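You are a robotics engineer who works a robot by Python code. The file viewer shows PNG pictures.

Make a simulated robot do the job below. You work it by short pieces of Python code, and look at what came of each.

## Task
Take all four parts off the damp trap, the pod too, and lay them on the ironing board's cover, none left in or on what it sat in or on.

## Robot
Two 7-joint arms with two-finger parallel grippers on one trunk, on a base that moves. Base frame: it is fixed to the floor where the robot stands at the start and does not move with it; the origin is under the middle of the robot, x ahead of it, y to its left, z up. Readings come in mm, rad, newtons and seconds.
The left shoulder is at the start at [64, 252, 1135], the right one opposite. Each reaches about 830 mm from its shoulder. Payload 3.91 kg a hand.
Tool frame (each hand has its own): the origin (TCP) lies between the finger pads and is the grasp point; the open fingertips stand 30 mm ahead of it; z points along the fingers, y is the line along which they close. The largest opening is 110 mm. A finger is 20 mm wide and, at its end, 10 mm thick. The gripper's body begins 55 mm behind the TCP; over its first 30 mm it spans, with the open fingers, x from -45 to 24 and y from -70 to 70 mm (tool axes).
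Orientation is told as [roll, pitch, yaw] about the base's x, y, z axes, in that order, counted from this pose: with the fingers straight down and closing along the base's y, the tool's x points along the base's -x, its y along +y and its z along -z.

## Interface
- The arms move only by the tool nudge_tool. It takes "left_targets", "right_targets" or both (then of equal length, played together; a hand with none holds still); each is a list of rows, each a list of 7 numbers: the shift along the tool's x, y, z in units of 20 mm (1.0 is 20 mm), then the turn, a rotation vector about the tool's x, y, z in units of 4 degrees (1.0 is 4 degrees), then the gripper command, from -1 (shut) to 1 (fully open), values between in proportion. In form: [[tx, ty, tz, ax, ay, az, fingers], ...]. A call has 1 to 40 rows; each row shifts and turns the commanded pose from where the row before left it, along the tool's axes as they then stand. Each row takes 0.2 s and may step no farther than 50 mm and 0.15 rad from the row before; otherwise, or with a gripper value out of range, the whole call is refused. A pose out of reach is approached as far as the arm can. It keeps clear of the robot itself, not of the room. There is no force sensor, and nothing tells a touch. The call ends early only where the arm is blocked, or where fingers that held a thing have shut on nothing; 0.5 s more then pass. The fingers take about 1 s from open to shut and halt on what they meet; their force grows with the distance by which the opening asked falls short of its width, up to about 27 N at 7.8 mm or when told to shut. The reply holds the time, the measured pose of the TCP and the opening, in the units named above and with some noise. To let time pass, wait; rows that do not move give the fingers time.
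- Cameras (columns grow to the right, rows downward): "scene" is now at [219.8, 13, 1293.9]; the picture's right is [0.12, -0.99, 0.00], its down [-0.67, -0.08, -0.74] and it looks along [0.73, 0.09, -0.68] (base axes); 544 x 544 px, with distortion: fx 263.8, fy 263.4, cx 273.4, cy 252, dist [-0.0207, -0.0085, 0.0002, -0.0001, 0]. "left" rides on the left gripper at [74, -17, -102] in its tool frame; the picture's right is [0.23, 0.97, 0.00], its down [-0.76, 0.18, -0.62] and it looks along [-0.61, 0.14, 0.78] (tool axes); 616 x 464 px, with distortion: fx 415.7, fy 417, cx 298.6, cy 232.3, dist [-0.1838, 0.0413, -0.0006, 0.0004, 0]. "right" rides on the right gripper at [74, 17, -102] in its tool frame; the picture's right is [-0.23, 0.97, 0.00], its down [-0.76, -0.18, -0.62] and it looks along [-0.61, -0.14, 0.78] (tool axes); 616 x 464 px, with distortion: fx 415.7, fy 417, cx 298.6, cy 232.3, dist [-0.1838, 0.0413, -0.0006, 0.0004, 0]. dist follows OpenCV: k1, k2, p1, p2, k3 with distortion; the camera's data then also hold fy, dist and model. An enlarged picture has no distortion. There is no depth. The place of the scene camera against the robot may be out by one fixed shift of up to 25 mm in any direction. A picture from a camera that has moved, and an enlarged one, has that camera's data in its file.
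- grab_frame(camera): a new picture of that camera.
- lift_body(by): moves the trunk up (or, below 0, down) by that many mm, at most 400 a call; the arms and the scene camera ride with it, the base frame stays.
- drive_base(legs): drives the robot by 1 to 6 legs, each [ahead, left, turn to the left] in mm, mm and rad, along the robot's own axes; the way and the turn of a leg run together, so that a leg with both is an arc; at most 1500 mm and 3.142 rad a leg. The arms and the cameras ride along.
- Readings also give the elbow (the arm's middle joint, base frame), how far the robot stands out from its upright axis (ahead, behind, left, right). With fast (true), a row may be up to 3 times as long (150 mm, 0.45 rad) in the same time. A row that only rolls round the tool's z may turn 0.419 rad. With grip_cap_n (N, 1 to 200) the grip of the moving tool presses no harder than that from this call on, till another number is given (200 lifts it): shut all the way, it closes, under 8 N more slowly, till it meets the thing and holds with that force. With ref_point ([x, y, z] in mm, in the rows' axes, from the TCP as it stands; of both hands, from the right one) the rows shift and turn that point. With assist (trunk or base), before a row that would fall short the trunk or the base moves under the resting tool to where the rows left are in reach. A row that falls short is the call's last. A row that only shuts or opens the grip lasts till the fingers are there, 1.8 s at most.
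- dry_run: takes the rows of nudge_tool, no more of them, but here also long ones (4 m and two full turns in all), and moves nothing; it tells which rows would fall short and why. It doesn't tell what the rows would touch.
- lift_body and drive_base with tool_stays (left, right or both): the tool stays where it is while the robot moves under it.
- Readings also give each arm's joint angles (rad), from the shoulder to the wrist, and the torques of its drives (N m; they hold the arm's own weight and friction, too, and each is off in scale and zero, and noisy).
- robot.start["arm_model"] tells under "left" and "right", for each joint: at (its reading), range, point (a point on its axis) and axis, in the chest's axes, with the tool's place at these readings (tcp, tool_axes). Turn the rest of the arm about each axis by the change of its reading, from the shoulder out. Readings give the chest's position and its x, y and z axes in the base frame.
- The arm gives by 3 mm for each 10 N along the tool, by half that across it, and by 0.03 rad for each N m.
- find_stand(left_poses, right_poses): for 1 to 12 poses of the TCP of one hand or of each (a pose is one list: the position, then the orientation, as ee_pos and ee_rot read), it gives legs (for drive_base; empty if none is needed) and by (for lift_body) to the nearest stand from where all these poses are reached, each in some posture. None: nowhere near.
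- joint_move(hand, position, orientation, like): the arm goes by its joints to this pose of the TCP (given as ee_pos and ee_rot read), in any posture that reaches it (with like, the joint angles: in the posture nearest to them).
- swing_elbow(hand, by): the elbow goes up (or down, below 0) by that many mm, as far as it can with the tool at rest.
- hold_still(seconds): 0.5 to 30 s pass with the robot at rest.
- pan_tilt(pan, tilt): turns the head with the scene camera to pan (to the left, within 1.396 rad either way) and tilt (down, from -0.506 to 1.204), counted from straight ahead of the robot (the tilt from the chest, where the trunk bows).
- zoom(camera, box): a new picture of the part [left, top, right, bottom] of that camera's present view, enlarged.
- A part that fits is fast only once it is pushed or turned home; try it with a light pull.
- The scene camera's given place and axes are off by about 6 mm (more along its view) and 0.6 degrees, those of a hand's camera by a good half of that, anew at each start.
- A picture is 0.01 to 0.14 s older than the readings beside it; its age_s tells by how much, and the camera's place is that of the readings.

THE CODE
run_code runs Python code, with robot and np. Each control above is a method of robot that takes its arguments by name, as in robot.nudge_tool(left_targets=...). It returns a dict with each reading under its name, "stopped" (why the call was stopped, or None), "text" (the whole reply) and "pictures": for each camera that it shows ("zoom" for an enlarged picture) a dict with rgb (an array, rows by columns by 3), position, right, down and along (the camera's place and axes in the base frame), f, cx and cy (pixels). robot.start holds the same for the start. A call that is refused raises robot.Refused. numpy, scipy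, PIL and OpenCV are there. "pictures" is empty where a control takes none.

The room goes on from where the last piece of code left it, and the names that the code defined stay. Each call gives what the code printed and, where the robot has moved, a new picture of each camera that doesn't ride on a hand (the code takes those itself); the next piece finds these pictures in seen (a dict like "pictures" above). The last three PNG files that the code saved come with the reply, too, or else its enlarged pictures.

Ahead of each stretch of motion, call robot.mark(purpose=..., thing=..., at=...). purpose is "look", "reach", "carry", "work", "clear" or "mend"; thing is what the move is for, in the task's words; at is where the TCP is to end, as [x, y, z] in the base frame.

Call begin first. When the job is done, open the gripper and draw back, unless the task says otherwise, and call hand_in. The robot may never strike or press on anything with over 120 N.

Request:
begin()

```text
The code runs in /workdir/runs/start0.
time: 0.0
left_ee_pos: [370.4, 391.8, 1136.9]
left_ee_rot: [0.0, 0.0, 0.001]
left_grip_width: 110.0
left_joint angles: [0.408, 2.044, 0.401, 2.04, 2.138, -1.623, 0.597]
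left_joint torques: [6.37, 11.36, 4.31, -5.18, -0.04, 0.09, 0.0]
left_elbow: [103.4, 543.9, 1294.5]
right_ee_pos: [365.3, 10.8, 1205.9]
right_ee_rot: [-0.002, -0.001, 0.0]
right_grip_width: 110.1
right_joint angles: [2.424, 0.143, -1.182, 1.66, -1.122, 1.946, -1.461]
right_joint torques: [17.77, 1.26, 7.46, -1.56, 0.05, 0.03, 0.08]
right_elbow: [365.8, -272.8, 1270.3]
trunk travel left (down, up): [-399.0, 116.0]
robot x, y, heading: [1.8, 1.5, -0.003]
stands out: [445.0, 291.0, 623.0, 336.0]
chest position: [46.6, 0.2, 1145.5]
chest axes: [[0.8917, 0.0, -0.4526], [0.0, 1.0, 0.0], [0.4526, 0.0, 0.8917]]
head pan, tilt: [0.122, 0.742]
at 0 s; pictures: scene
```

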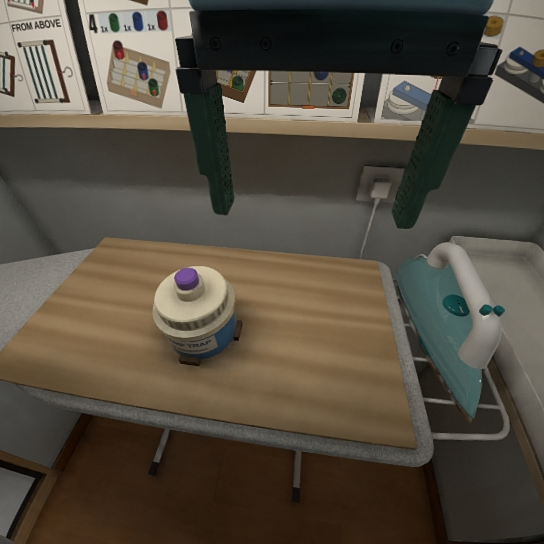

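```python
from PIL import Image
import json
print(robot.start.keys())
print(robot.start['arm_model'])
def save(p,name):
    Image.fromarray(p['rgb']).save(name)
r=robot.zoom(camera='scene',box=[130,245,270,385])
p=r['pictures']['zoom']; save(p,'z1.png'); print({k:v for k,v in p.items() if k!='rgb'}, p['rgb'].shape)
z1=p
r=robot.grab_frame(camera='left'); save(r['pictures']['left'],'l.png')
r=robot.grab_frame(camera='right'); save(r['pictures']['right'],'r.png')
```

```text
dict_keys(['stopped', 'text', 'time', 'left_ee_pos', 'left_ee_rot', 'left_grip_width', 'left_joint angles', 'left_joint torques', 'left_elbow', 'right_ee_pos', 'right_ee_rot', 'right_grip_width', 'right_joint angles', 'right_joint torques', 'right_elbow', 'trunk travel left (down, up)', 'robot x, y, heading', 'stands out', 'chest position', 'chest axes', 'head pan, tilt', 'pictures', 'arm_model'])
{'left': {'at': [0.40771, 2.04465, 0.4009, 2.03977, 2.13855, -1.62333, 0.59655], 'range': [[-1.15192, 2.96706], [-0.40143, 2.56563], [-2.56563, 2.56563], [0.03491, 2.51327], [-2.86234, 2.86234], [-2.00713, 2.00713], [-3.00197, 3.00197]], 'point': [[20.0, 182.0, 0.0], [20.0, 252.0, 0.0], [1.9, 340.8, 41.8], [-19.0, 542.8, 159.9], [55.8, 509.1, 221.8], [204.8, 391.9, 309.7], [229.7, 391.9, 260.6]], 'axis': [[0.0, -1.0, 0.0], [0.918, 0.0, 0.3965], [0.1809, -0.8898, -0.4189], [0.6831, 0.4201, -0.5974], [-0.7129, 0.561, -0.4207], [-0.5009, -0.8273, -0.2543], [-0.4527, -0.0001, 0.8917]], 'slides': [False, False, False, False, False, False, False], 'tcp': [290.8, 391.9, 140.2], 'tool_axes': [[-0.8917, 0.0, -0.4527], [0.0, 1.0, 0.0], [0.4527, 0.0001, -0.8917]]}, 'right': {'at': [2.42391, 0.14329, -1.18141, 1.66068, -1.12172, 1.94569, -1.46136], 'range': [[-1.15192, 2.96706], [-0.40143, 2.56563], [-2.56563, 2.56563],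 [0.03491, 2.51327], [-2.86234, 2.86234], [-2.00713, 2.00713], [-3.00197, 3.00197]], 'point': [[20.0, -182.0, 0.0], [20.0, -252.0, 0.0], [85.0, -266.3, 74.4], [230.6, -272.0, 258.6], [224.3, -182.9, 309.4], [170.7, 10.3, 368.1], [195.6, 10.3, 319.1]], 'axis': [[0.0, -1.0, 0.0], [0.7533, 0.0, -0.6576], [0.6509, -0.1427, 0.7456], [-0.7326, -0.3758, 0.5676], [-0.2568, 0.9248, 0.2808], [-0.8859, -0.1091, -0.4509], [0.4535, 0.0006, -0.8913]], 'slides': [False, False, False, False, False, False, False], 'tcp': [256.8, 10.4, 198.8], 'tool_axes': [[-0.8913, 0.0001, -0.4535], [-0.0001, 1.0, 0.0006], [0.4535, 0.0006, -0.8913]]}}
{'position': array([ 219.8,   13. , 1293.9]), 'right': array([ 0.1223, -0.9925,  0.    ]), 'down': array([-0.671 , -0.0827, -0.7368]), 'along': array([ 0.7313,  0.0901, -0.6761]), 'f': 1009.2, 'cx': 556.5, 'cy': 27.1, 'age_s': 0.047} (544, 544, 3)
at 0 s; pictures: z1.png, l.png, r.png
```

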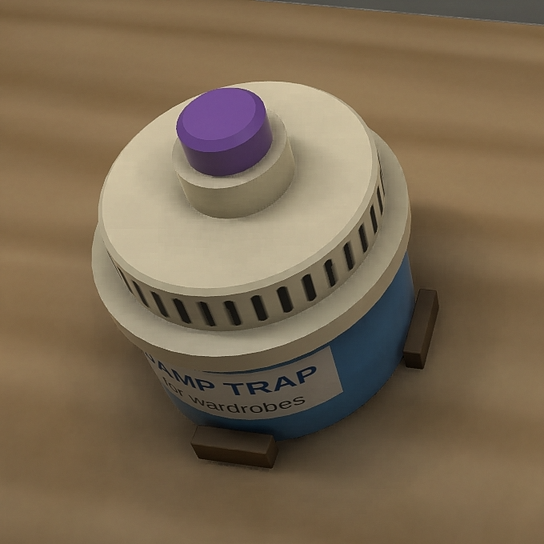

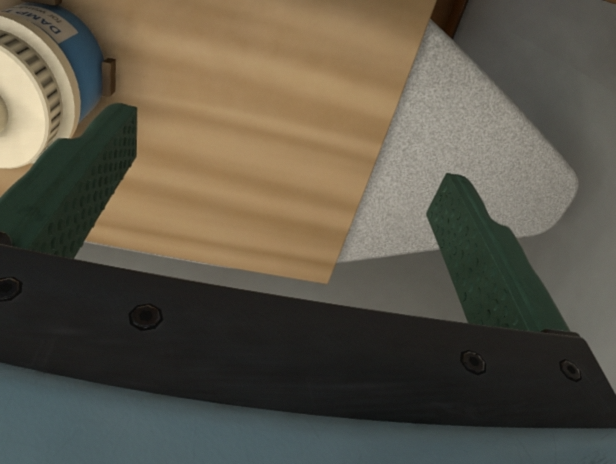

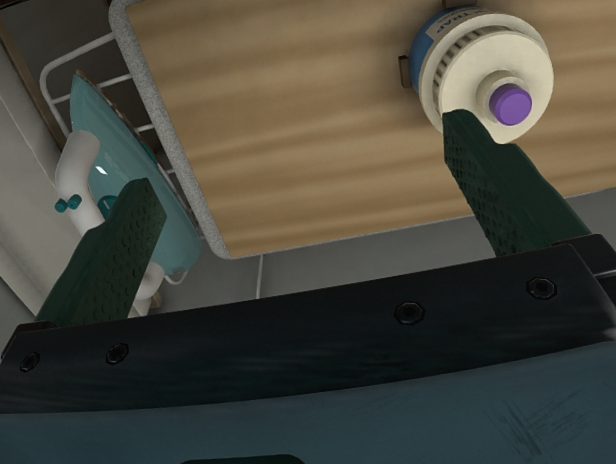

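```python
def Z(cam,box,name):
    r=robot.zoom(camera=cam,box=box); p=r['pictures']['zoom']; save(p,name); print(name,{k:v for k,v in p.items() if k!='rgb'}, p['rgb'].shape); return p
zr=Z('right',[385,0,565,160],'zr.png')
zl=Z('left',[0,0,180,180],'zl.png')
zs=Z('scene',[0,0,544,544],'zs.png')
```

```text
zr.png {'position': array([ 291.4,   26.2, 1305.5]), 'right': array([2.266e-01, 9.740e-01, 1.000e-04]), 'down': array([ 0.7613, -0.1773,  0.6237]), 'along': array([ 0.6075, -0.1413, -0.7817]), 'f': 983.4, 'cx': -160.8, 'cy': 634.6, 'age_s': 0.021} (462, 616, 3)
zl.png {'position': array([ 295.5,  374. , 1238.9]), 'right': array([-0.229 ,  0.9734,  0.    ]), 'down': array([0.7622, 0.1793, 0.622 ]), 'along': array([ 0.6054,  0.1424, -0.7831]), 'f': 866.7, 'cx': 800.5, 'cy': 572.6, 'age_s': 0.034} (462, 616, 3)
zs.png {'position': array([ 219.8,   13. , 1293.9]), 'right': array([ 0.1223, -0.9925,  0.    ]), 'down': array([-0.671 , -0.0827, -0.7368]), 'along': array([ 0.7313,  0.0901, -0.6761]), 'f': 223.9, 'cx': 273.8, 'cy': 250.3, 'age_s': 0.047} (544, 544, 3)
at 0 s; pictures: zr.png, zl.png, zs.png
```

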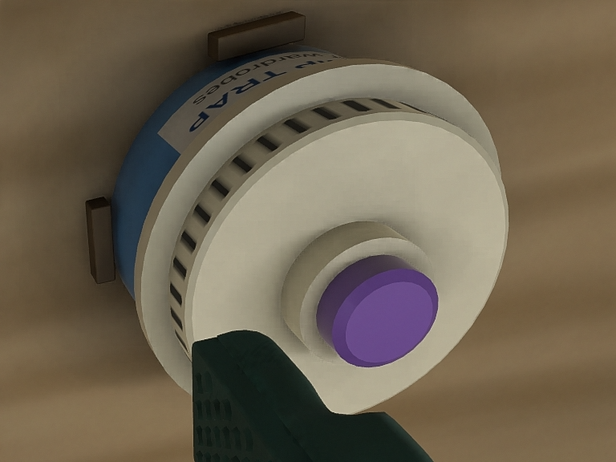

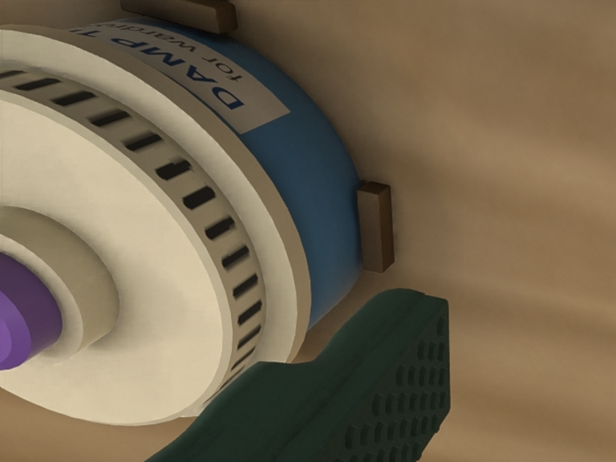

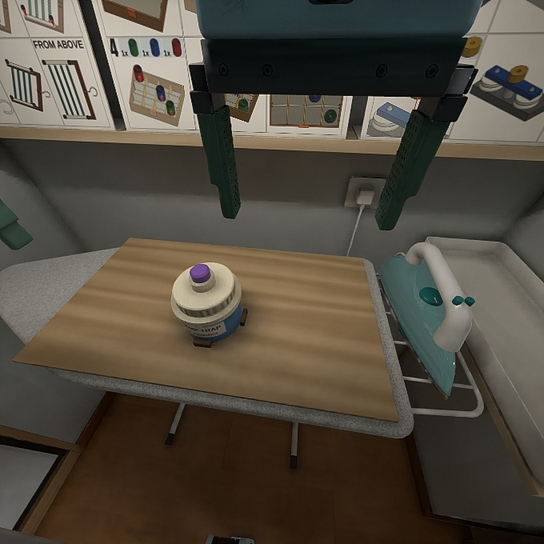

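```python
import cv2
def ray(p,u,v):
    if 'dist' in p and p.get('dist') is not None:
        K=np.array([[p['f'],0,p['cx']],[0,p.get('fy',p['f']),p['cy']],[0,0,1]])
        x,y=cv2.undistortPoints(np.array([[[u,v]]],float),K,np.array(p['dist'],float))[0,0]
    else:
        x=(u-p['cx'])/p['f']; y=(v-p['cy'])/p['f']
    d=np.array(p['along'])+x*np.array(p['right'])+y*np.array(p['down'])
    return np.array(p['position'],float), d/np.linalg.norm(d)
def tri(*obs):
    A=np.zeros((3,3));b=np.zeros(3);R=[]
    for p,u,v in obs:
        o,d=ray(p,u,v);M=np.eye(3)-np.outer(d,d);A+=M;b+=M@o;R.append((o,M))
    X=np.linalg.solve(A,b)
    return X.round(1),[round(float(np.linalg.norm(M@(X-o))),1) for o,M in R]
def onz(p,u,v,z):
    o,d=ray(p,u,v);return (o+d*(z-o[2])/d[2]).round(1)
def proj(p,X):
    X=np.atleast_2d(X)-np.array(p['position'])
    c=np.stack([X@np.array(p['right']),X@np.array(p['down']),X@np.array(p['along'])],1)
    if 'dist' in p and p.get('dist') is not None:
        K=np.array([[p['f'],0,p['cx']],[0,p.get('fy',p['f']),p['cy']],[0,0,1]])
        return cv2.projectPoints(c,np.zeros(3),np.zeros(3),K,np.array(p['dist'],float))[0][:,0]
    return np.stack([p['cx']+p['f']*c[:,0]/c[:,2],p['cy']+p['f']*c[:,1]/c[:,2]],1)
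print('pod',tri((z1,221,116),(zr,385,317)))
print('cleat R',tri((z1,437,290),(zr,93,283)),tri((z1,424,353),(zr,86,200)))
print('cleat N',tri((z1,191,444),(zr,305,14),(zl,216,8)),tri((z1,271,453),(zr,217,36)))
S0=robot.start['pictures']['scene']
L0=robot.grab_frame(camera='left')['pictures']['left'];R0=robot.grab_frame(camera='right')['pictures']['right']
print(S0.keys())
print('far-left',tri((zs,128,238),(L0,329,283)))
print('far-right',tri((zs,363,258),(R0,229,258)))
print('near-right',tri((zs,398,421),(R0,127,8)))
a=Z('scene',[0,220,180,400],'a.png');b=Z('scene',[300,330,480,510],'b.png');c=Z('scene',[150,255,240,345],'c.png')
```

```text
pod (array([ 404.6,  133. , 1077. ]), [0.7, 0.7])
cleat R (array([424.8,  84.1, 965.5]), [0.8, 0.8]) (array([394.6,  82.1, 973.2]), [1.1, 1.1])
cleat N (array([379.3, 183.5, 886.3]), [10.0, 5.1, 6.1]) (array([360.8, 128. , 957.4]), [0.4, 0.4])
dict_keys(['position', 'right', 'down', 'along', 'f', 'cx', 'cy', 'fy', 'dist', 'model', 'age_s', 'rgb'])
far-left (array([661.6, 497.1, 872.9]), [9.7, 9.7])
far-right (array([ 584.1, -129.7,  954.5]), [5.9, 5.9])
near-right (array([ 310.9, -147.9,  900.4]), [5.1, 5.1])
a.png {'position': array([ 219.8,   13. , 1293.9]), 'right': array([ 0.1223, -0.9925,  0.    ]), 'down': array([-0.671 , -0.0827, -0.7368]), 'along': array([ 0.7313,  0.0901, -0.6761]), 'f': 737.5, 'cx': 805.8, 'cy': 100.0, 'age_s': 0.047} (544, 544, 3)
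b.png {'position': array([ 219.8,   13. , 1293.9]), 'right': array([ 0.1223, -0.9925,  0.    ]), 'down': array([-0.671 , -0.0827, -0.7368]), 'along': array([ 0.7313,  0.0901, -0.6761]), 'f': 725.4, 'cx': -68.3, 'cy': -215.2, 'age_s': 0.047} (544, 544, 3)
c.png {'position': array([ 219.8,   13. , 1293.9]), 'right': array([ 0.1223, -0.9925,  0.    ]), 'down': array([-0.671 , -0.0827, -0.7368]), 'along': array([ 0.7313,  0.0901, -0.6761]), 'f': 1576.3, 'cx': 743.3, 'cy': -17.7, 'age_s': 0.047} (544, 544, 3)
at 0 s; pictures: a.png, b.png, c.png
```

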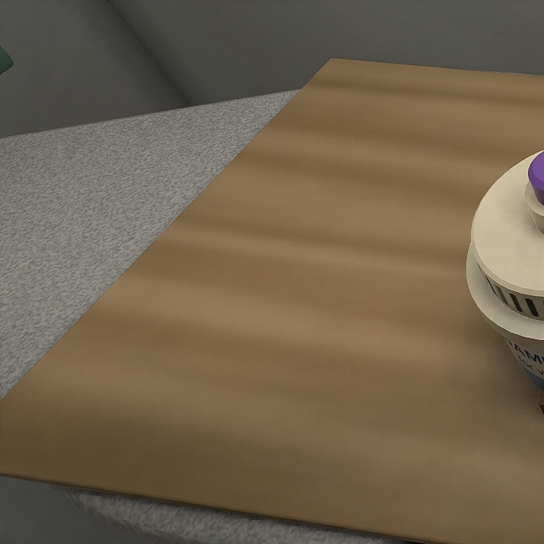

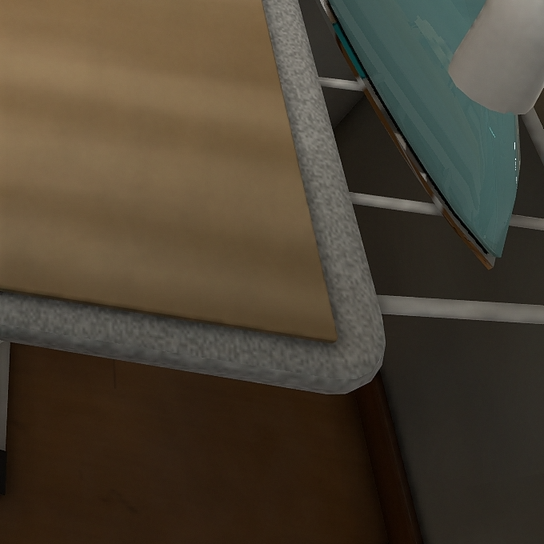

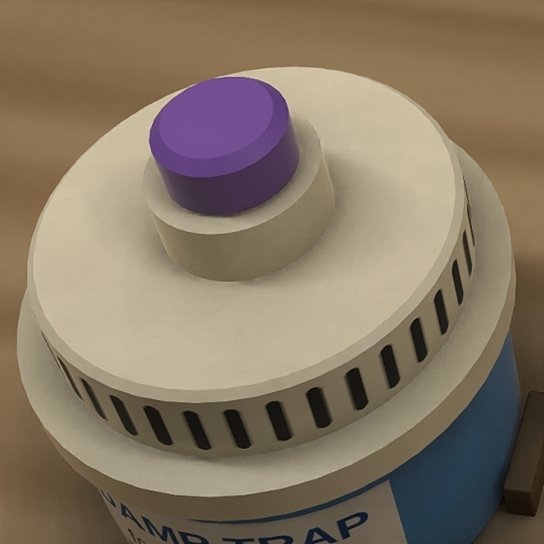

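```python
zl2=Z('left',[0,0,120,90],'zl2.png')
zr2=Z('right',[420,0,520,75],'zr2.png')
zs2=Z('scene',[160,315,250,385],'zs2.png')
```

```text
zl2.png {'position': array([ 295.5,  374. , 1238.9]), 'right': array([-0.229 ,  0.9734,  0.    ]), 'down': array([0.7622, 0.1793, 0.622 ]), 'along': array([ 0.6054,  0.1424, -0.7831]), 'f': 1545.2, 'cx': 1319.6, 'cy': 1020.9, 'age_s': 0.034} (462, 616, 3)
zr2.png {'position': array([ 291.4,   26.2, 1305.5]), 'right': array([2.266e-01, 9.740e-01, 1.000e-04]), 'down': array([ 0.7613, -0.1773,  0.6237]), 'along': array([ 0.6075, -0.1413, -0.7817]), 'f': 1969.9, 'cx': -584.1, 'cy': 1237.6, 'age_s': 0.021} (462, 616, 3)
zs2.png {'position': array([ 219.8,   13. , 1293.9]), 'right': array([ 0.1223, -0.9925,  0.    ]), 'down': array([-0.671 , -0.0827, -0.7368]), 'along': array([ 0.7313,  0.0901, -0.6761]), 'f': 1572.8, 'cx': 683.4, 'cy': -317.6, 'age_s': 0.047} (544, 544, 3)
at 0 s; pictures: zl2.png, zr2.png, zs2.png
```

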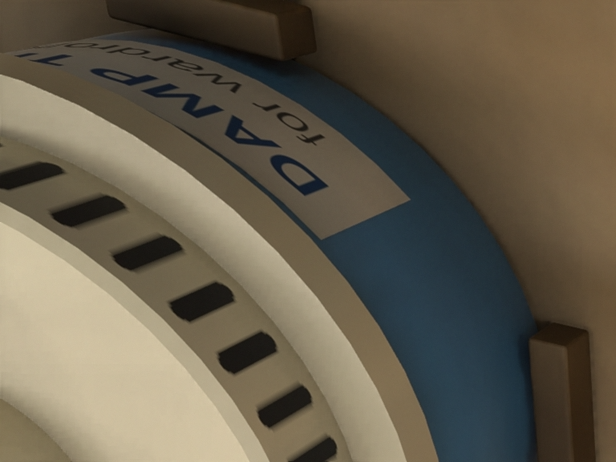

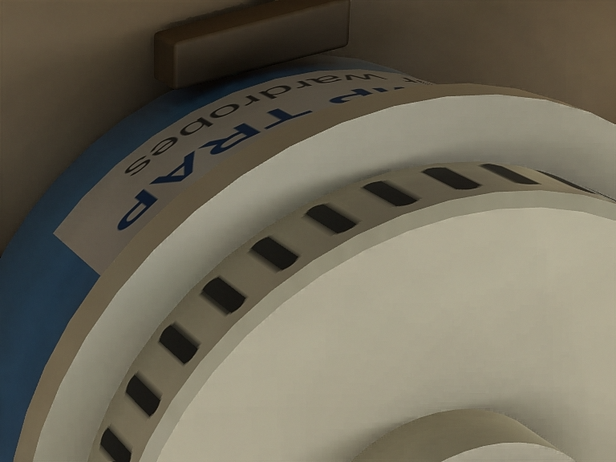

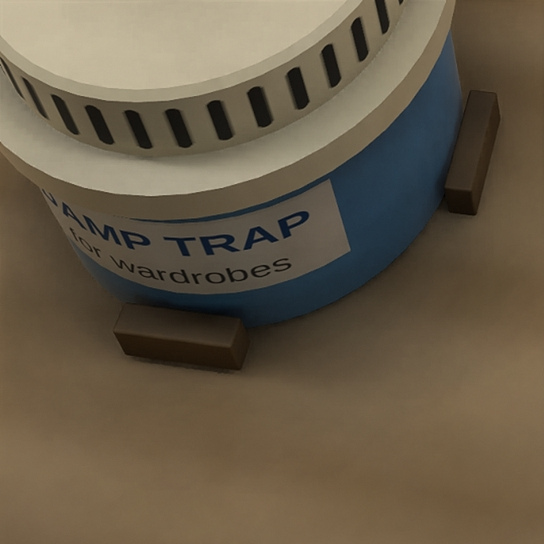

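```python
from scipy.optimize import least_squares
def onzf(p,u,v,z):
    o,d=ray(p,u,v);return (o+d*(z-o[2])/d[2])
def fitc(obs,x0,fixc=None):
    def res(x):
        if fixc is not None: x=np.r_[fixc,x]
        return [np.hypot(*(onzf(p,u,v,x[2])[:2]-x[:2]))-x[3] for p,pts in obs for u,v in pts]
    s=least_squares(res,x0 if fixc is None else x0[2:]);return s.x.round(1),np.abs(s.fun).mean().round(2)
lid_l=(zl,[(0,93),(100,137),(170,205),(215,290),(222,350),(205,402),(100,424),(20,400)])
lid_r=(zr,[(195,285),(215,225),(270,165),(340,127),(400,117),(460,140),(500,190),(506,230),(480,320),(420,385)])
lid_s=(c,[(34,270),(60,335),(130,380),(200,389),(300,372),(400,305),(450,220),(445,150),(380,85),(300,67),(110,140),(55,205)])
print('lid lr',fitc([lid_l,lid_r],[410,140,1040,45]))
print('lid all',fitc([lid_l,lid_r,lid_s],[410,140,1040,45]))
print('lid ls',fitc([lid_l,lid_s],[410,140,1040,45]))
rim_l=(zl2,[(0,73),(140,140),(250,232),(350,350),(405,460)])
rim_r=(zr2,[(35,450),(65,350),(130,260),(200,200),(330,128),(460,96),(560,105)])
rim_s=(c,[(18,350),(50,425),(120,475),(215,496),(330,478),(430,415),(495,330),(513,250)])
print('rim',fitc([rim_l,rim_r,rim_s],[410,140,1020,50]))
print('cleat N top near-left', tri((zs2,113,333),(zr,303,13),(zl2,277,13)))
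print('cleat N top far-left', tri((zs2,125,303),(zr,304,37),(zl2,282,60)))
print('cleat N top far-right', tri((zs2,239,318),(zr2,176,87),(zl2,108,17)))
print('far-left',tri((a,331,58),(L0,329,283)))
```

```text
lid lr (array([443.4, 167. , 969.6,  52.1]), np.float64(0.93))
lid all (array([447.9, 167.5, 976.1,  52.4]), np.float64(6.39))
lid ls (array([451.4, 171.2, 975.8,  51.5]), np.float64(6.78))
rim (array([448. , 168. , 949. ,  63.8]), np.float64(5.57))
cleat N top near-left (array([379. , 183.3, 886.1]), [10.1, 5.4, 6.0])
cleat N top far-left (array([386.8, 183.3, 887. ]), [10.1, 5.2, 5.9])
cleat N top far-right (array([386.9, 152.2, 887.4]), [9.7, 4.7, 5.9])
far-left (array([668.2, 498.9, 867.7]), [10.8, 10.8])
at 0 s; pictures: none, as the robot has not moved
```

```python
def sh(p,s):
    q=dict(p);q['position']=np.array(p['position'])+s;return q
pod_r=(zr,[(332,335),(345,300),(375,275),(405,268),(430,280),(438,302),(425,340),(395,362),(365,367),(340,355)])
pod_s=(c,[(149,140),(165,102),(200,80),(235,76),(270,85),(289,110),(280,140),(245,168),(200,177),(165,167)])
pts=[[(zs2,113,333),(zr,303,13),(zl2,277,13)],[(zs2,125,303),(zr,304,37),(zl2,282,60)],[(zs2,239,318),(zr2,176,87),(zl2,108,17)],[(a,331,58),(L0,329,283)],[(b,335,340),(R0,127,8)]]
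def isS(p): return abs(p['position'][0]-219.8)<1
def res(x):
    s=x[:3];cxy=x[3:5];out=[]
    for obs,(z,r) in zip([[lid_l,lid_r,lid_s],[rim_l,rim_r,rim_s],[pod_r,pod_s]],x[5:11].reshape(3,2)):
        for p,P in obs:
            q=sh(p,s) if isS(p) else p
            out+=[np.hypot(*(onzf(q,u,v,z)[:2]-cxy))-r for u,v in P]
    for o,X in zip(pts,x[11:].reshape(-1,3)):
        for p,u,v in o:
            q=sh(p,s) if isS(p) else p
            oo,d=ray(q,u,v);out+=list(np.cross(X-oo,d))
    return np.array(out)
x0=np.r_[0,0,0,443,167,970,52,949,60,1000,14,[379,183,886,386,183,886,386,152,886,660,490,875,310,-150,875]]
s=least_squares(res,x0);print(s.x[:11].round(1),s.x[11:].reshape(-1,3).round(1),np.abs(s.fun).mean())
SS=s.x[:3]
```

```text
[ -10.4    1.7  -16.5  442.9  167.2  969.6   51.3  943.3   62.2 1002.4
   16. ] [[ 375.5  182.8  879.1]
 [ 383.4  182.9  880. ]
 [ 383.3  151.7  880.8]
 [ 667.   502.   855.5]
 [ 314.9 -177.7  819.1]] 0.5957044311947154
at 0 s; pictures: none, as the robot has not moved
```

```python
C=np.array([442.9,167.2])
cS=sh(c,SS)
print('holder top',fitc([(cS,[(143,190),(165,222),(215,235),(280,215),(320,170),(315,130)]),(zr,[(300,320),(320,272),(385,238),(425,255)]),(zl,[(0,233),(60,275),(83,325),(70,358)])],[0,0,985,20],C))
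print('holder base',fitc([(cS,[(160,255),(200,280),(260,276),(320,235),(334,200)]),(zr,[(281,300),(305,252),(365,222)]),(zl,[(10,205),(80,238),(118,295)])],[0,0,970,20],C))
print('rim bottom',fitc([(sh(zs2,SS),[(60,197),(150,220),(260,200),(350,155),(420,85)]),(zl2,[(30,60),(200,150),(320,240),(400,360)]),(zr2,[(15,455),(100,278),(200,178),(330,108),(460,82)])],[0,0,935,62],C))
print('lid bottom',fitc([(sh(zs2,SS),[(60,138),(150,158),(260,138),(350,82)]),(zl2,[(0,133),(130,190),(250,295),(345,440)]),(zr2,[(90,455),(200,277),(330,188),(460,162)])],[0,0,945,53],C))
print('tub bottom',fitc([(sh(zs2,SS),[(270,324),(350,295),(420,240)]),(zl2,[(340,85),(440,175),(520,290)]),(zr2,[(10,240),(80,160),(150,103)])],[0,0,870,55],C))
q=sh(zs2,SS)
for z in (864,866,868,870,872): print(z,onz(q,127,357,z),onz(q,243,370,z))
print(onz(q,113,333,880),onz(q,229,345,880))
for u,v in [(128,238),(363,258),(398,421),(10,360)]: print(onz(sh(zs,SS),u,v,868))
print(onz(L0,329,283,868),onz(R0,229,258,868),onz(R0,127,8,868))

from scipy.spatial.transform import Rotation as Rot, Slerp
R0m=np.diag([-1.,1,-1])
def rpy2R(r): return Rot.from_euler('xyz',r).as_matrix()@R0m
state=dict(robot.start)
def g(w): return float(np.clip(w/55-1,-1,1))
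def rows_from(p0,Rm0,poses):
    rows=[];p=np.array(p0,float);Rm=Rm0
    for P,Rn,w in poses:
        d=Rm.T@(np.array(P)-p)/20; rv=np.degrees(Rot.from_matrix(Rm.T@Rn).as_rotvec())/4
        rows.append([*map(float,d),*map(float,rv),g(w)]);p=np.array(P,float);Rm=Rn
    return rows
def path(p0,wps,blend=30):
    P=[np.array(p0,float)]+[np.array(w,float) for w in wps];out=[P[0]]
    for i in range(1,len(P)-1):
        a_,b_,c_=P[i-1],P[i],P[i+1]
        bl=blend[i-1] if hasattr(blend,'__len__') else blend
        la,lc=np.linalg.norm(a_-b_),np.linalg.norm(c_-b_)
        s0=b_+(a_-b_)/la*min(bl,la*(0.5 if i>1 else 0.95));s1=b_+(c_-b_)/lc*min(bl,lc*(0.5 if i<len(P)-2 else 0.95))
        for t in np.linspace(0,1,12): out.append((1-t)**2*s0+2*t*(1-t)*b_+t*t*s1)
    out.append(P[-1]);return np.array(out)
def plan(hand,wps,rpy=None,w0=None,w1=None,step=32,blend=30,wspan=(0,1),rspan=(0,1),nmin=3):
    p0=np.array(state[hand+'_ee_pos']);Ra=rpy2R(state[hand+'_ee_rot']);Rb=Ra if rpy is None else rpy2R(rpy)
    Q=path(p0,wps,blend);s=np.r_[0,np.cumsum(np.linalg.norm(np.diff(Q,axis=0),axis=1))]
    ang=Rot.from_matrix(Ra.T@Rb).magnitude()
    n=int(max(nmin,np.ceil(s[-1]*1.5/step),np.ceil(ang*1.5/0.13/(rspan[1]-rspan[0]))))
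    t=np.arange(1,n+1)/n;f=3*t**2-2*t**3
    sl=Slerp([0,1],Rot.from_matrix([Ra,Rb]));poses=[]
    if w1 is None: w1=w0
    for x in f:
        P=[np.interp(x*s[-1],s,Q[:,k]) for k in range(3)]
        fr=np.clip((x-rspan[0])/(rspan[1]-rspan[0]),0,1);fw=np.clip((x-wspan[0])/(wspan[1]-wspan[0]),0,1)
        poses.append((P,sl(fr).as_matrix(),w0+(w1-w0)*fw))
    return rows_from(p0,Ra,poses)
def run(hand,rows,**k):
    r=robot.nudge_tool(**{hand+'_targets':rows},**k);state.update(r)
    print(len(rows),'rows; stopped',r['stopped'],'t',r['time'],r[hand+'_ee_pos'],r[hand+'_ee_rot'],'w',r[hand+'_grip_width'],'elbow',r[hand+'_elbow']);return r
rows=plan('left',[[443,167,1075]],[0,0,0],110,62,step=42)
print(len(rows),robot.dry_run(left_targets=rows)['text'])
```

```text
holder top (array([987.6,  20.8]), np.float64(0.22))
holder base (array([971.7,  21.7]), np.float64(0.69))
rim bottom (array([931.9,  61.7]), np.float64(0.6))
lid bottom (array([944.8,  53.1]), np.float64(0.58))
tub bottom (array([861.6,  55.1]), np.float64(0.75))
864 [376.2 183.8 864. ] [376.6 152.1 864. ]
866 [375.4 182.9 866. ] [375.8 151.5 866. ]
868 [374.6 182.1 868. ] [375.  150.8 868. ]
870 [373.8 181.3 870. ] [374.2 150.1 870. ]
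872 [373.  180.5 872. ] [373.4 149.5 872. ]
[375.3 183.2 880. ] [375.9 152.5 880. ]
[652.9 491.9 868. ]
[ 651.2 -165.1  868. ]
[ 304.5 -158.4  868. ]
[311.4 495.9 868. ]
[653.  497.6 868. ] [ 654.4 -160.1  868. ] [ 312.6 -155.8  868. ]
9 every row is in reach
at 0 s; pictures: scene
```

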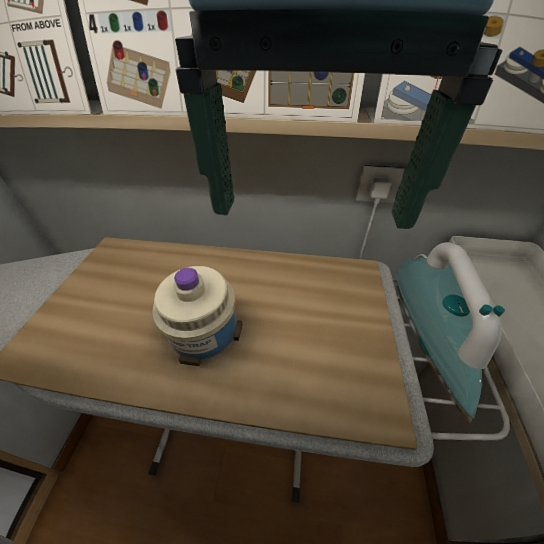

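```python
robot.mark(purpose='reach',thing='pod',at=[443,167,1020])
r=run('left',rows)
L1=robot.grab_frame(camera='left')['pictures']['left'];save(L1,'l.png')
l1=Z('left',[170,60,410,240],'l1.png')
s1=Z('scene',[120,200,280,360],'s1.png')
```

```text
9 rows; stopped None t 2.5 [442.7, 167.8, 1075.0] [0.003, 0.005, 0.0] w 60.8 elbow [283.4, 425.4, 1315.8]
l1.png {'position': array([ 368.1,  150.1, 1175.9]), 'right': array([-0.2275,  0.9738,  0.0033]), 'down': array([0.7636, 0.1763, 0.6211]), 'along': array([ 0.6043,  0.1439, -0.7837]), 'f': 1015.8, 'cx': 331.0, 'cy': 442.2, 'age_s': 0.047} (462, 616, 3)
s1.png {'position': array([ 219.8,   13. , 1293.8]), 'right': array([ 0.1223, -0.9925,  0.    ]), 'down': array([-0.671 , -0.0827, -0.7368]), 'along': array([ 0.7313,  0.0901, -0.6761]), 'f': 885.1, 'cx': 521.3, 'cy': 176.4, 'age_s': 0.026} (544, 544, 3)
at 2 s; pictures: scene, l.png, l1.png, s1.png
```

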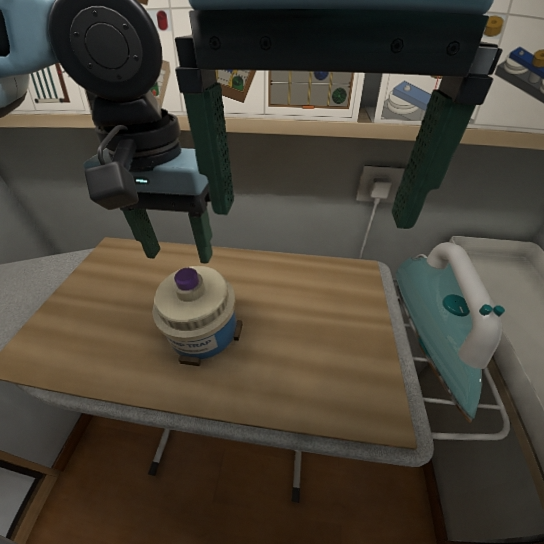

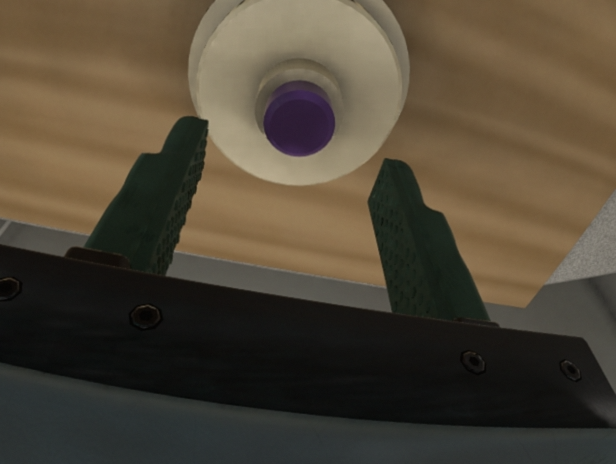

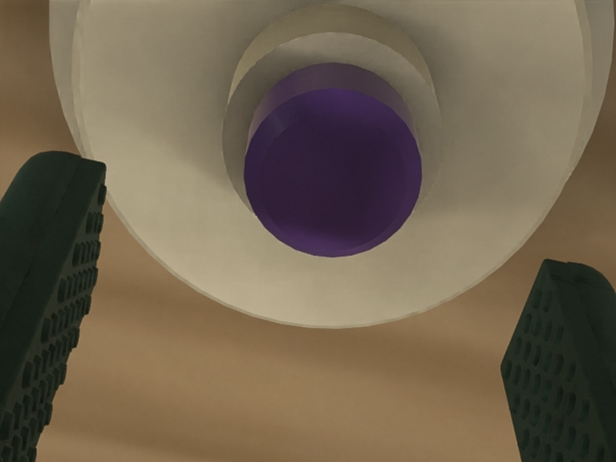

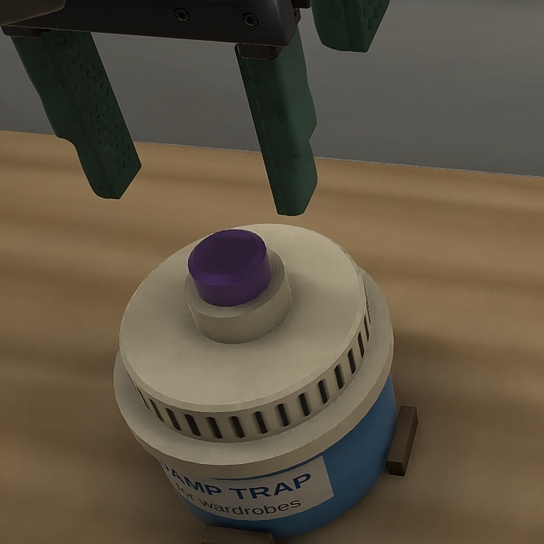

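```python
pod_l=(l1,[(245,172),(333,88),(422,172),(333,257),(270,232),(396,232),(270,113),(396,113)])
print(fitc([pod_l,pod_r],[443,167,1000,16]),fitc([pod_l,(cS,pod_s[1])],[443,167,1000,16]))
def tool2base(hand,v,st=None):
    st=st or state
    return np.array(st[hand+'_ee_pos'])+np.atleast_2d(v)@rpy2R(st[hand+'_ee_rot']).T
tips=tool2base('left',[[x,y,30] for y in(-30.4,30.4) for x in(-10,10)])
print(tips,proj(l1,tips),proj(sh(s1,SS),tips))
print(tri((l1,545,260),(sh(s1,SS),121,198)),tri((l1,501,367),(sh(s1,SS),141,166)))
print(tri((L1,527,307),(L0,329,283)), tri((L1,527,307),(L0,329,283),(sh(a,SS),331,58)))
```

```text
(array([444. , 168.7, 999.2,  16.2]), np.float64(0.26)) (array([ 442.9,  168.2, 1001.9,   16.1]), np.float64(0.31))
[[ 452.5494203   137.49013666 1044.85931148]
 [ 432.5496703   137.49013666 1044.95931107]
 [ 452.5503323   198.28986307 1045.04170893]
 [ 432.5505823   198.28986307 1045.14170851]] [[117.53454892 314.30517492]
 [132.02841951 192.61872844]
 [503.65025069 389.71492969]
 [548.96196559 281.27096021]] [[285.61173502 171.17007558]
 [268.6248365  206.59217417]
 [137.19551703 158.24358658]
 [114.00142633 192.53806816]]
(array([ 430.9,  196.3, 1043.5]), [1.0, 1.0]) (array([ 450.6,  197.1, 1042.4]), [0.5, 0.5])
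(array([654.2, 497.9, 867.7]), [0.6, 0.6]) (array([660. , 499.4, 862.4]), [3.8, 1.2, 4.3])
at 2 s; pictures: none, as the robot has not moved
```

```python
robot.mark(purpose='reach',thing='pod',at=[444.5,169,1021])
rows=plan('left',[[444.5,169,1021]],[0,0,0],61,52,step=22)
rows.append([0,0,0,0,0,0,-1])
r=run('left',rows,grip_cap_n=18)
L2=robot.grab_frame(camera='left')['pictures']['left'];save(L2,'l.png')
s2=Z('scene',[140,235,250,345],'s1.png')
r2=Z('right',[420,30,580,150],'r2.png')
```

```text
5 rows; stopped None t 4.7 [443.1, 169.8, 1021.9] [0.0, -0.003, 0.001] w 30.8 elbow [301.7, 435.9, 1280.9]
s1.png {'position': array([ 219.8,   13.4, 1293.7]), 'right': array([ 1.224e-01, -9.925e-01,  3.000e-04]), 'down': array([-0.671 , -0.083 , -0.7368]), 'along': array([ 0.7313,  0.09  , -0.6761]), 'f': 1290.8, 'cx': 658.4, 'cy': 83.7, 'age_s': 0.049} (544, 544, 3)
r2.png {'position': array([ 291.3,   26.6, 1305.5]), 'right': array([ 2.265e-01,  9.740e-01, -2.000e-04]), 'down': array([ 0.7614, -0.177 ,  0.6237]), 'along': array([ 0.6075, -0.1415, -0.7817]), 'f': 1279.2, 'cx': -382.3, 'cy': 717.4, 'age_s': 0.023} (462, 616, 3)
at 5 s; pictures: scene, l.png, s1.png, r2.png
```

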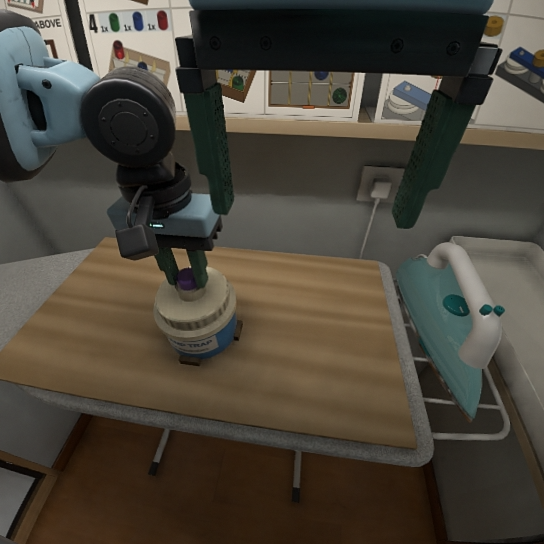

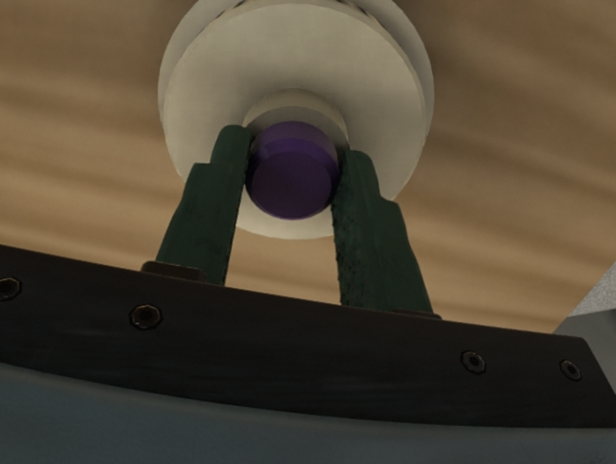

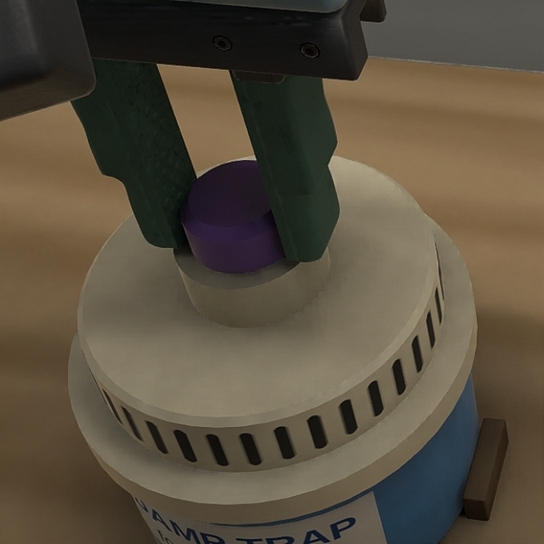

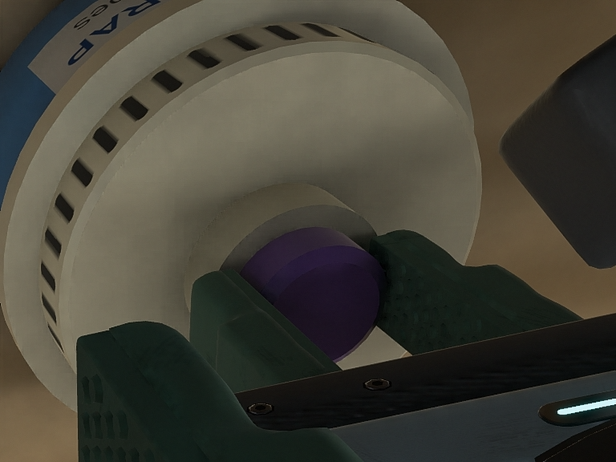

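```python
robot.mark(purpose='carry',thing='pod',at=[375,300,915])
rows=plan('left',[[443.1,169.8,1067]],[0,0,0],0,0,step=18)
r=run('left',rows)
L3=robot.grab_frame(camera='left')['pictures']['left'];save(L3,'l.png')
s3=Z('scene',[130,215,240,325],'s1.png')
r3=Z('right',[450,50,610,170],'r2.png')
```

```text
4 rows; stopped None t 6.0 [442.8, 169.2, 1066.2] [-0.002, -0.003, 0.001] w 30.8 elbow [288.8, 437.1, 1300.0]
s1.png {'position': array([ 220.1,   13.1, 1293.7]), 'right': array([ 1.223e-01, -9.925e-01,  1.000e-04]), 'down': array([-0.6712, -0.0828, -0.7367]), 'along': array([ 0.7311,  0.0901, -0.6763]), 'f': 1289.6, 'cx': 707.0, 'cy': 182.9, 'age_s': 0.03} (544, 544, 3)
r2.png {'position': array([ 291.6,   26.3, 1305.4]), 'right': array([ 0.2266,  0.974 , -0.    ]), 'down': array([ 0.7615, -0.1772,  0.6236]), 'along': array([ 0.6073, -0.1414, -0.7818]), 'f': 1233.6, 'cx': -462.4, 'cy': 640.1, 'age_s': 0.037} (462, 616, 3)
at 6 s; pictures: scene, l.png, s1.png, r2.png
```

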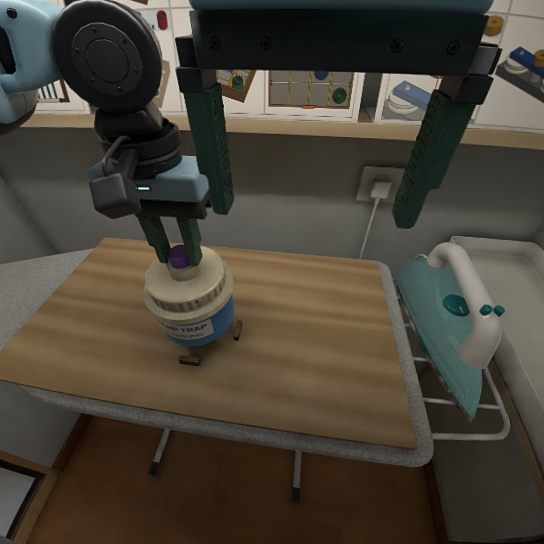

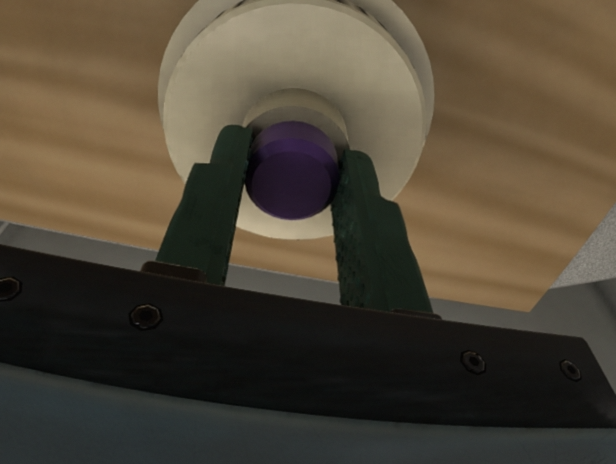

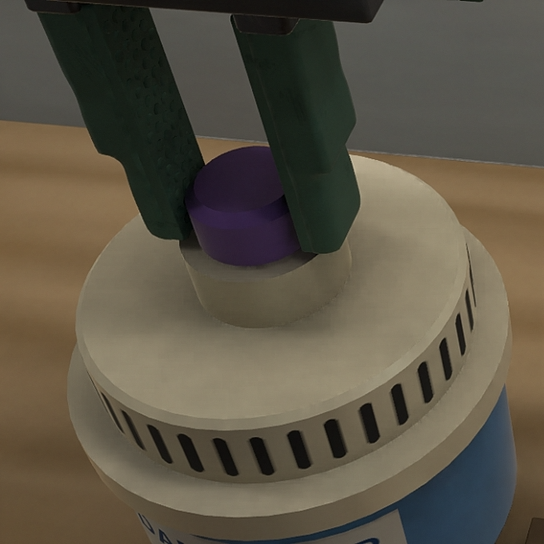

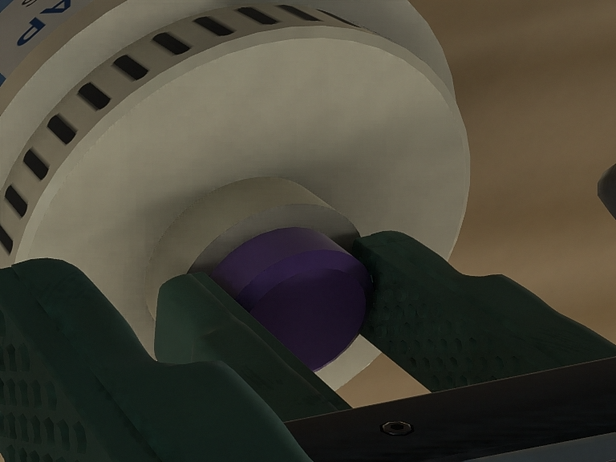

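```python
print(r['text'])
s4=Z('scene',[135,255,255,375],'s1.png')
r4=Z('right',[380,0,560,135],'r2.png')
w=Z('scene',[0,0,544,160],'w.png')
```

```text
time: 6.0
left_ee_pos: [442.8, 169.2, 1066.2]
left_ee_rot: [-0.002, -0.003, 0.001]
left_grip_width: 30.8
left_joint angles: [-0.428, 2.482, 1.122, 1.963, 2.054, -1.382, 1.138]
left_joint torques: [12.19, 1.77, 5.15, -5.88, -0.02, 0.06, -0.05]
left_elbow: [288.8, 437.1, 1300.0]
right_ee_pos: [365.5, 10.9, 1205.8]
right_ee_rot: [-0.002, 0.001, 0.0]
right_grip_width: 110.1
right_joint angles: [2.424, 0.143, -1.182, 1.66, -1.122, 1.946, -1.461]
right_joint torques: [17.9, 1.9, 7.49, -1.4, 0.02, -0.08, 0.12]
right_elbow: [367.5, -272.3, 1270.2]
left joints allow a turn about the tool's z of: [4.189, -1.92]
trunk travel left (down, up): [-399.0, 116.0]
robot x, y, heading: [1.8, 1.5, -0.003]
stands out: [492.0, 291.0, 509.0, 336.0]
chest position: [46.8, 0.3, 1145.3]
chest axes: [[0.8915, 0.0, -0.453], [0.0, 1.0, -0.0001], [0.453, 0.0001, 0.8915]]
head pan, tilt: [0.122, 0.742]
s1.png {'position': array([ 220.1,   13.1, 1293.7]), 'right': array([ 1.223e-01, -9.925e-01,  1.000e-04]), 'down': array([-0.6712, -0.0828, -0.7367]), 'along': array([ 0.7311,  0.0901, -0.6763]), 'f': 1179.6, 'cx': 626.2, 'cy': -13.8, 'age_s': 0.03} (544, 544, 3)
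r2.png {'position': array([ 291.6,   26.3, 1305.4]), 'right': array([ 0.2266,  0.974 , -0.    ]), 'down': array([ 0.7615, -0.1772,  0.6236]), 'along': array([ 0.6073, -0.1414, -0.7818]), 'f': 1137.2, 'cx': -218.5, 'cy': 731.6, 'age_s': 0.037} (462, 616, 3)
w.png {'position': array([ 220.1,   13.1, 1293.7]), 'right': array([ 1.223e-01, -9.925e-01,  1.000e-04]), 'down': array([-0.6712, -0.0828, -0.7367]), 'along': array([ 0.7311,  0.0901, -0.6763]), 'f': 236.7, 'cx': 273.5, 'cy': 310.3, 'age_s': 0.03} (544, 544, 3)
at 6 s; pictures: s1.png, r2.png, w.png
```

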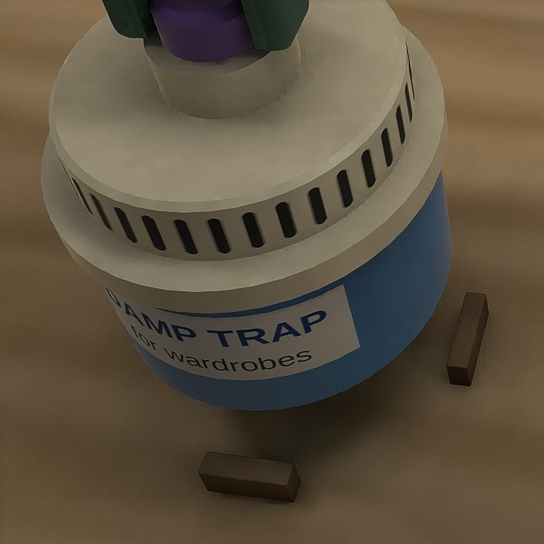

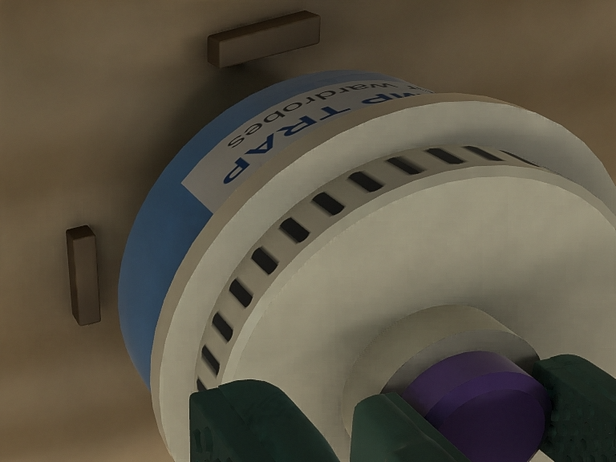

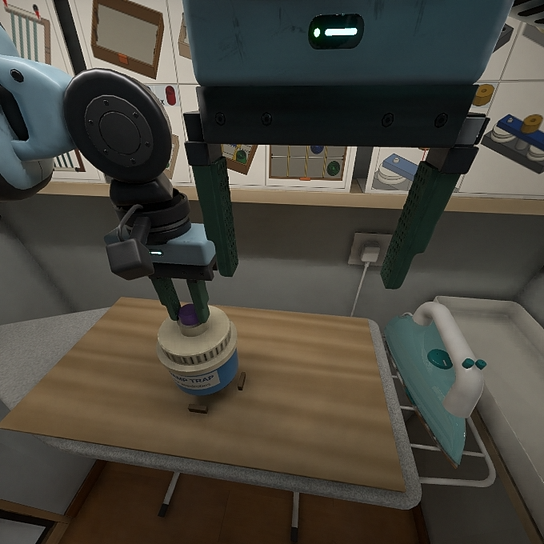

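```python
s4S=sh(s4,SS)
print('tub bottom',fitc([(s4S,[(160,380),(230,409),(300,406),(380,365),(435,305),(451,250)]),(r4,[(120,280),(160,180),(230,108),(330,70),(400,80)])],[443,168,912,56]))
for z in (906,909,912):
    P=np.array([onzf(p,u,v,z)[:2] for p,PP in [(s4S,[(160,380),(230,409),(300,406),(380,365),(435,305),(451,250)]),(r4,[(120,280),(160,180),(230,108),(330,70),(400,80)])] for u,v in PP])
    print(z,np.linalg.norm(P-[442.7,167.2],axis=1).round(1))
print('cleatR top',[onz(s4S,u,v,880) for u,v in [(467,292),(486,294),(467,368),(447,366)]])
print('cleatL top',[onz(zl,u,v,880) for u,v in [(358,191),(377,195),(382,271),(364,269)]])
l3=Z('left',[140,0,460,240],'l3.png')
```

```text
tub bottom (array([445.1, 168.8, 907.8,  58.7]), np.float64(0.28))
906 [57.2 55.7 55.4 54.1 56.1 57.8 56.4 55.  55.7 56.5 57. ]
909 [57.7 57.  57.1 55.8 57.2 58.1 57.1 56.2 56.7 57.  57. ]
912 [58.3 58.4 58.9 57.6 58.3 58.4 57.9 57.3 57.7 57.6 57. ]
cleatR top [array([457.3, 107.6, 880. ]), array([457.3, 100.1, 880. ]), array([425.7, 100.4, 880. ]), array([425.6, 107.9, 880. ])]
cleatL top [array([426.8, 226.8, 880. ]), array([426.7, 233.9, 880. ]), array([457.3, 234. , 880. ]), array([458.2, 226.8, 880. ])]
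l3.png {'position': array([ 367.7,  149.9, 1168.9]), 'right': array([-0.2277,  0.9738, -0.0034]), 'down': array([0.7603, 0.18  , 0.6242]), 'along': array([ 0.6084,  0.1395, -0.7813]), 'f': 729.8, 'cx': 305.3, 'cy': 446.7, 'age_s': 0.051} (462, 616, 3)
at 6 s; pictures: l3.png
```

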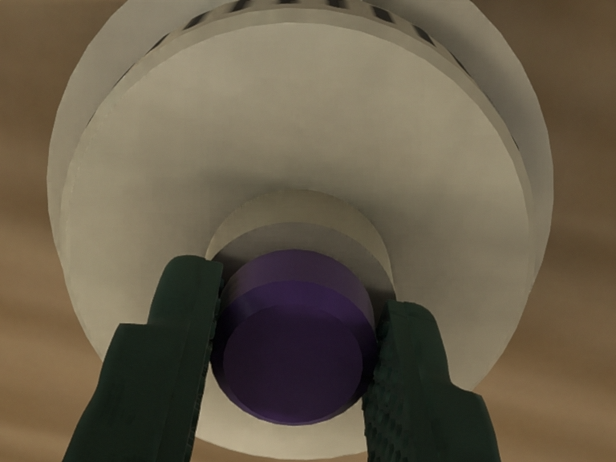

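```python
def Rside(psi,th,up=True):
    psi,th=np.radians([psi,th]);z=np.array([np.cos(psi)*np.cos(th),np.sin(psi)*np.cos(th),-np.sin(th)])
    x=np.array([np.cos(psi)*np.sin(th),np.sin(psi)*np.sin(th),np.cos(th)])*(1 if up else -1)
    return np.stack([x,np.cross(z,x),z],1)
def R2rpy(Rm): return Rot.from_matrix(Rm@R0m.T).as_euler('xyz')
AM=robot.start['arm_model']
def fk(hand,q,st=None):
    st=st or state;m=AM[hand];T=np.eye(4);P=[]
    for i in range(7):
        p=np.array(m['point'][i]);P.append(T[:3,:3]@p+T[:3,3])
        Rj=Rot.from_rotvec(np.array(m['axis'][i])*(q[i]-m['at'][i])).as_matrix()
        M=np.eye(4);M[:3,:3]=Rj;M[:3,3]=p-Rj@p;T=T@M
    P.append(T[:3,:3]@np.array(m['tcp'])+T[:3,3]);Rt=T[:3,:3]@np.array(m['tool_axes']).T
    A=np.array(st['chest axes']).T
    return np.array(P)@A.T+st['chest position'],A@Rt
print(fk('right',state['right_joint angles'])[0].round(0))
print(fk('left',state['left_joint angles'])[0].round(0))
def simrows(hand,rows):
    q=np.array(state[hand+'_joint angles']);P,Rm=fk(hand,q);p=P[-1];out=[]
    for row in rows:
        p=p+Rm@np.array(row[:3])*20;Rm=Rm@Rot.from_rotvec(np.radians(np.array(row[3:6])*4)).as_matrix();q0=q.copy()
        def f(qq):
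            PP,RR=fk(hand,qq);return np.r_[PP[-1]-p,200*Rot.from_matrix(RR.T@Rm).as_rotvec(),2*(qq-q0)]
        q=least_squares(f,q).x;out.append(q)
    return np.array(out)
for up in (True,False):
  for psi in (50,70,90):
    Rm=Rside(psi,22,up);u=np.array([np.cos(np.radians(psi)),np.sin(np.radians(psi)),0])
    T=np.array([443,167,975])-u*105
    rows=plan('right',[T],R2rpy(Rm),110,110,step=40)
    Q=simrows('right',rows)
    print(up,psi,len(rows),robot.dry_run(right_targets=rows)['text'][:300]);print('  ',Q[-1].round(2),np.abs(np.diff(Q,axis=0)).max(0).round(2),fk('right',Q[-1])[0][[3,5]].round(0).tolist())
# lid size
print(fitc([(l3,[(61,225),(533,240),(300,459),(300,8),(100,105),(500,115)])],[0,0,1014,53],[443.5,168.5]))
print('iron',tri((sh(S0,SS),492,311),(R0,67,204)),onz(sh(S0,SS),474,420,860),onz(sh(S0,SS),400,268,900))
```

```text
[[  65. -182. 1136.]
 [  65. -252. 1136.]
 [ 156. -266. 1173.]
 [ 370. -272. 1271.]
 [ 387. -182. 1320.]
 [ 366.   11. 1396.]
 [ 366.   11. 1341.]
 [ 366.   11. 1206.]]
[[  65.  182. 1136.]
 [  65.  252. 1136.]
 [ 126.  313. 1185.]
 [ 291.  435. 1300.]
 [ 357.  356. 1296.]
 [ 443.  170. 1257.]
 [ 443.  169. 1202.]
 [ 444.  169. 1067.]]
True 50 28 right hand would fall short: row 25, 26, 28 (row 25: joint 5 at its end (1 is at the shoulder); short by 6.0 mm and 0.052 rad; another posture of the arm reaches the last pose; with assist the robot looks for a place from which the rows are in reach)
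   [ 1.29  0.31 -1.3   2.37 -3.04  1.26  0.86] [0.08 0.03 0.01 0.06 0.16 0.08 0.16] [[307.0, -326.0, 919.0], [263.0, -48.0, 1046.0]]
True 70 25 every row is in reach
   [ 1.34  0.5  -1.17  2.24 -2.44  0.81  0.39] [0.07 0.04 0.02 0.05 0.13 0.09 0.13] [[306.0, -387.0, 948.0], [347.0, -97.0, 1046.0]]
True 90 22 every row is in reach
   [ 1.55  0.54 -1.26  1.93 -1.5   0.62 -0.48] [0.06 0.03 0.01 0.03 0.04 0.09 0.06] [[333.0, -399.0, 1003.0], [444.0, -114.0, 1046.0]]
False 50 17 right hand would fall short: row 15, 16 (row 15: joint 5 at its end (1 is at the shoulder); short by 10.0 mm and 0.052 rad; another posture of the arm reaches the last pose; with assist the robot looks for a place from which the rows are in reach)
   [ 1.9   0.32 -1.81  2.37 -3.06  1.2  -1.61] [0.05 0.02 0.08 0.09 0.2  0.07 0.02] [[386.0, -329.0, 1085.0], [263.0, -48.0, 1046.0]]
False 70 20 every row is in reach
   [ 1.68  0.57 -1.52  2.24 -2.63  0.62 -2.34] [0.06 0.04 0.04 0.07 0.13 0.11 0.07] [[343.0, -405.0, 1034.0], [347.0, -97.0, 1046.0]]
False 90 22 every row is in reach
   [ 1.52  0.53 -1.23  1.93 -1.52  0.65 -3.62] [0.07 0.04 0.01 0.06 0.08 0.11 0.18] [[331.0, -397.0, 996.0], [444.0, -114.0, 1046.0]]
(array([1006.6,   56.1]), np.float64(1.98))
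iron (array([ 469.4, -276.7,  954.2]), [2.1, 2.1]) [ 348.1 -252.5  860. ] [ 601.6 -191.5  900. ]
at 6 s; pictures: scene
```

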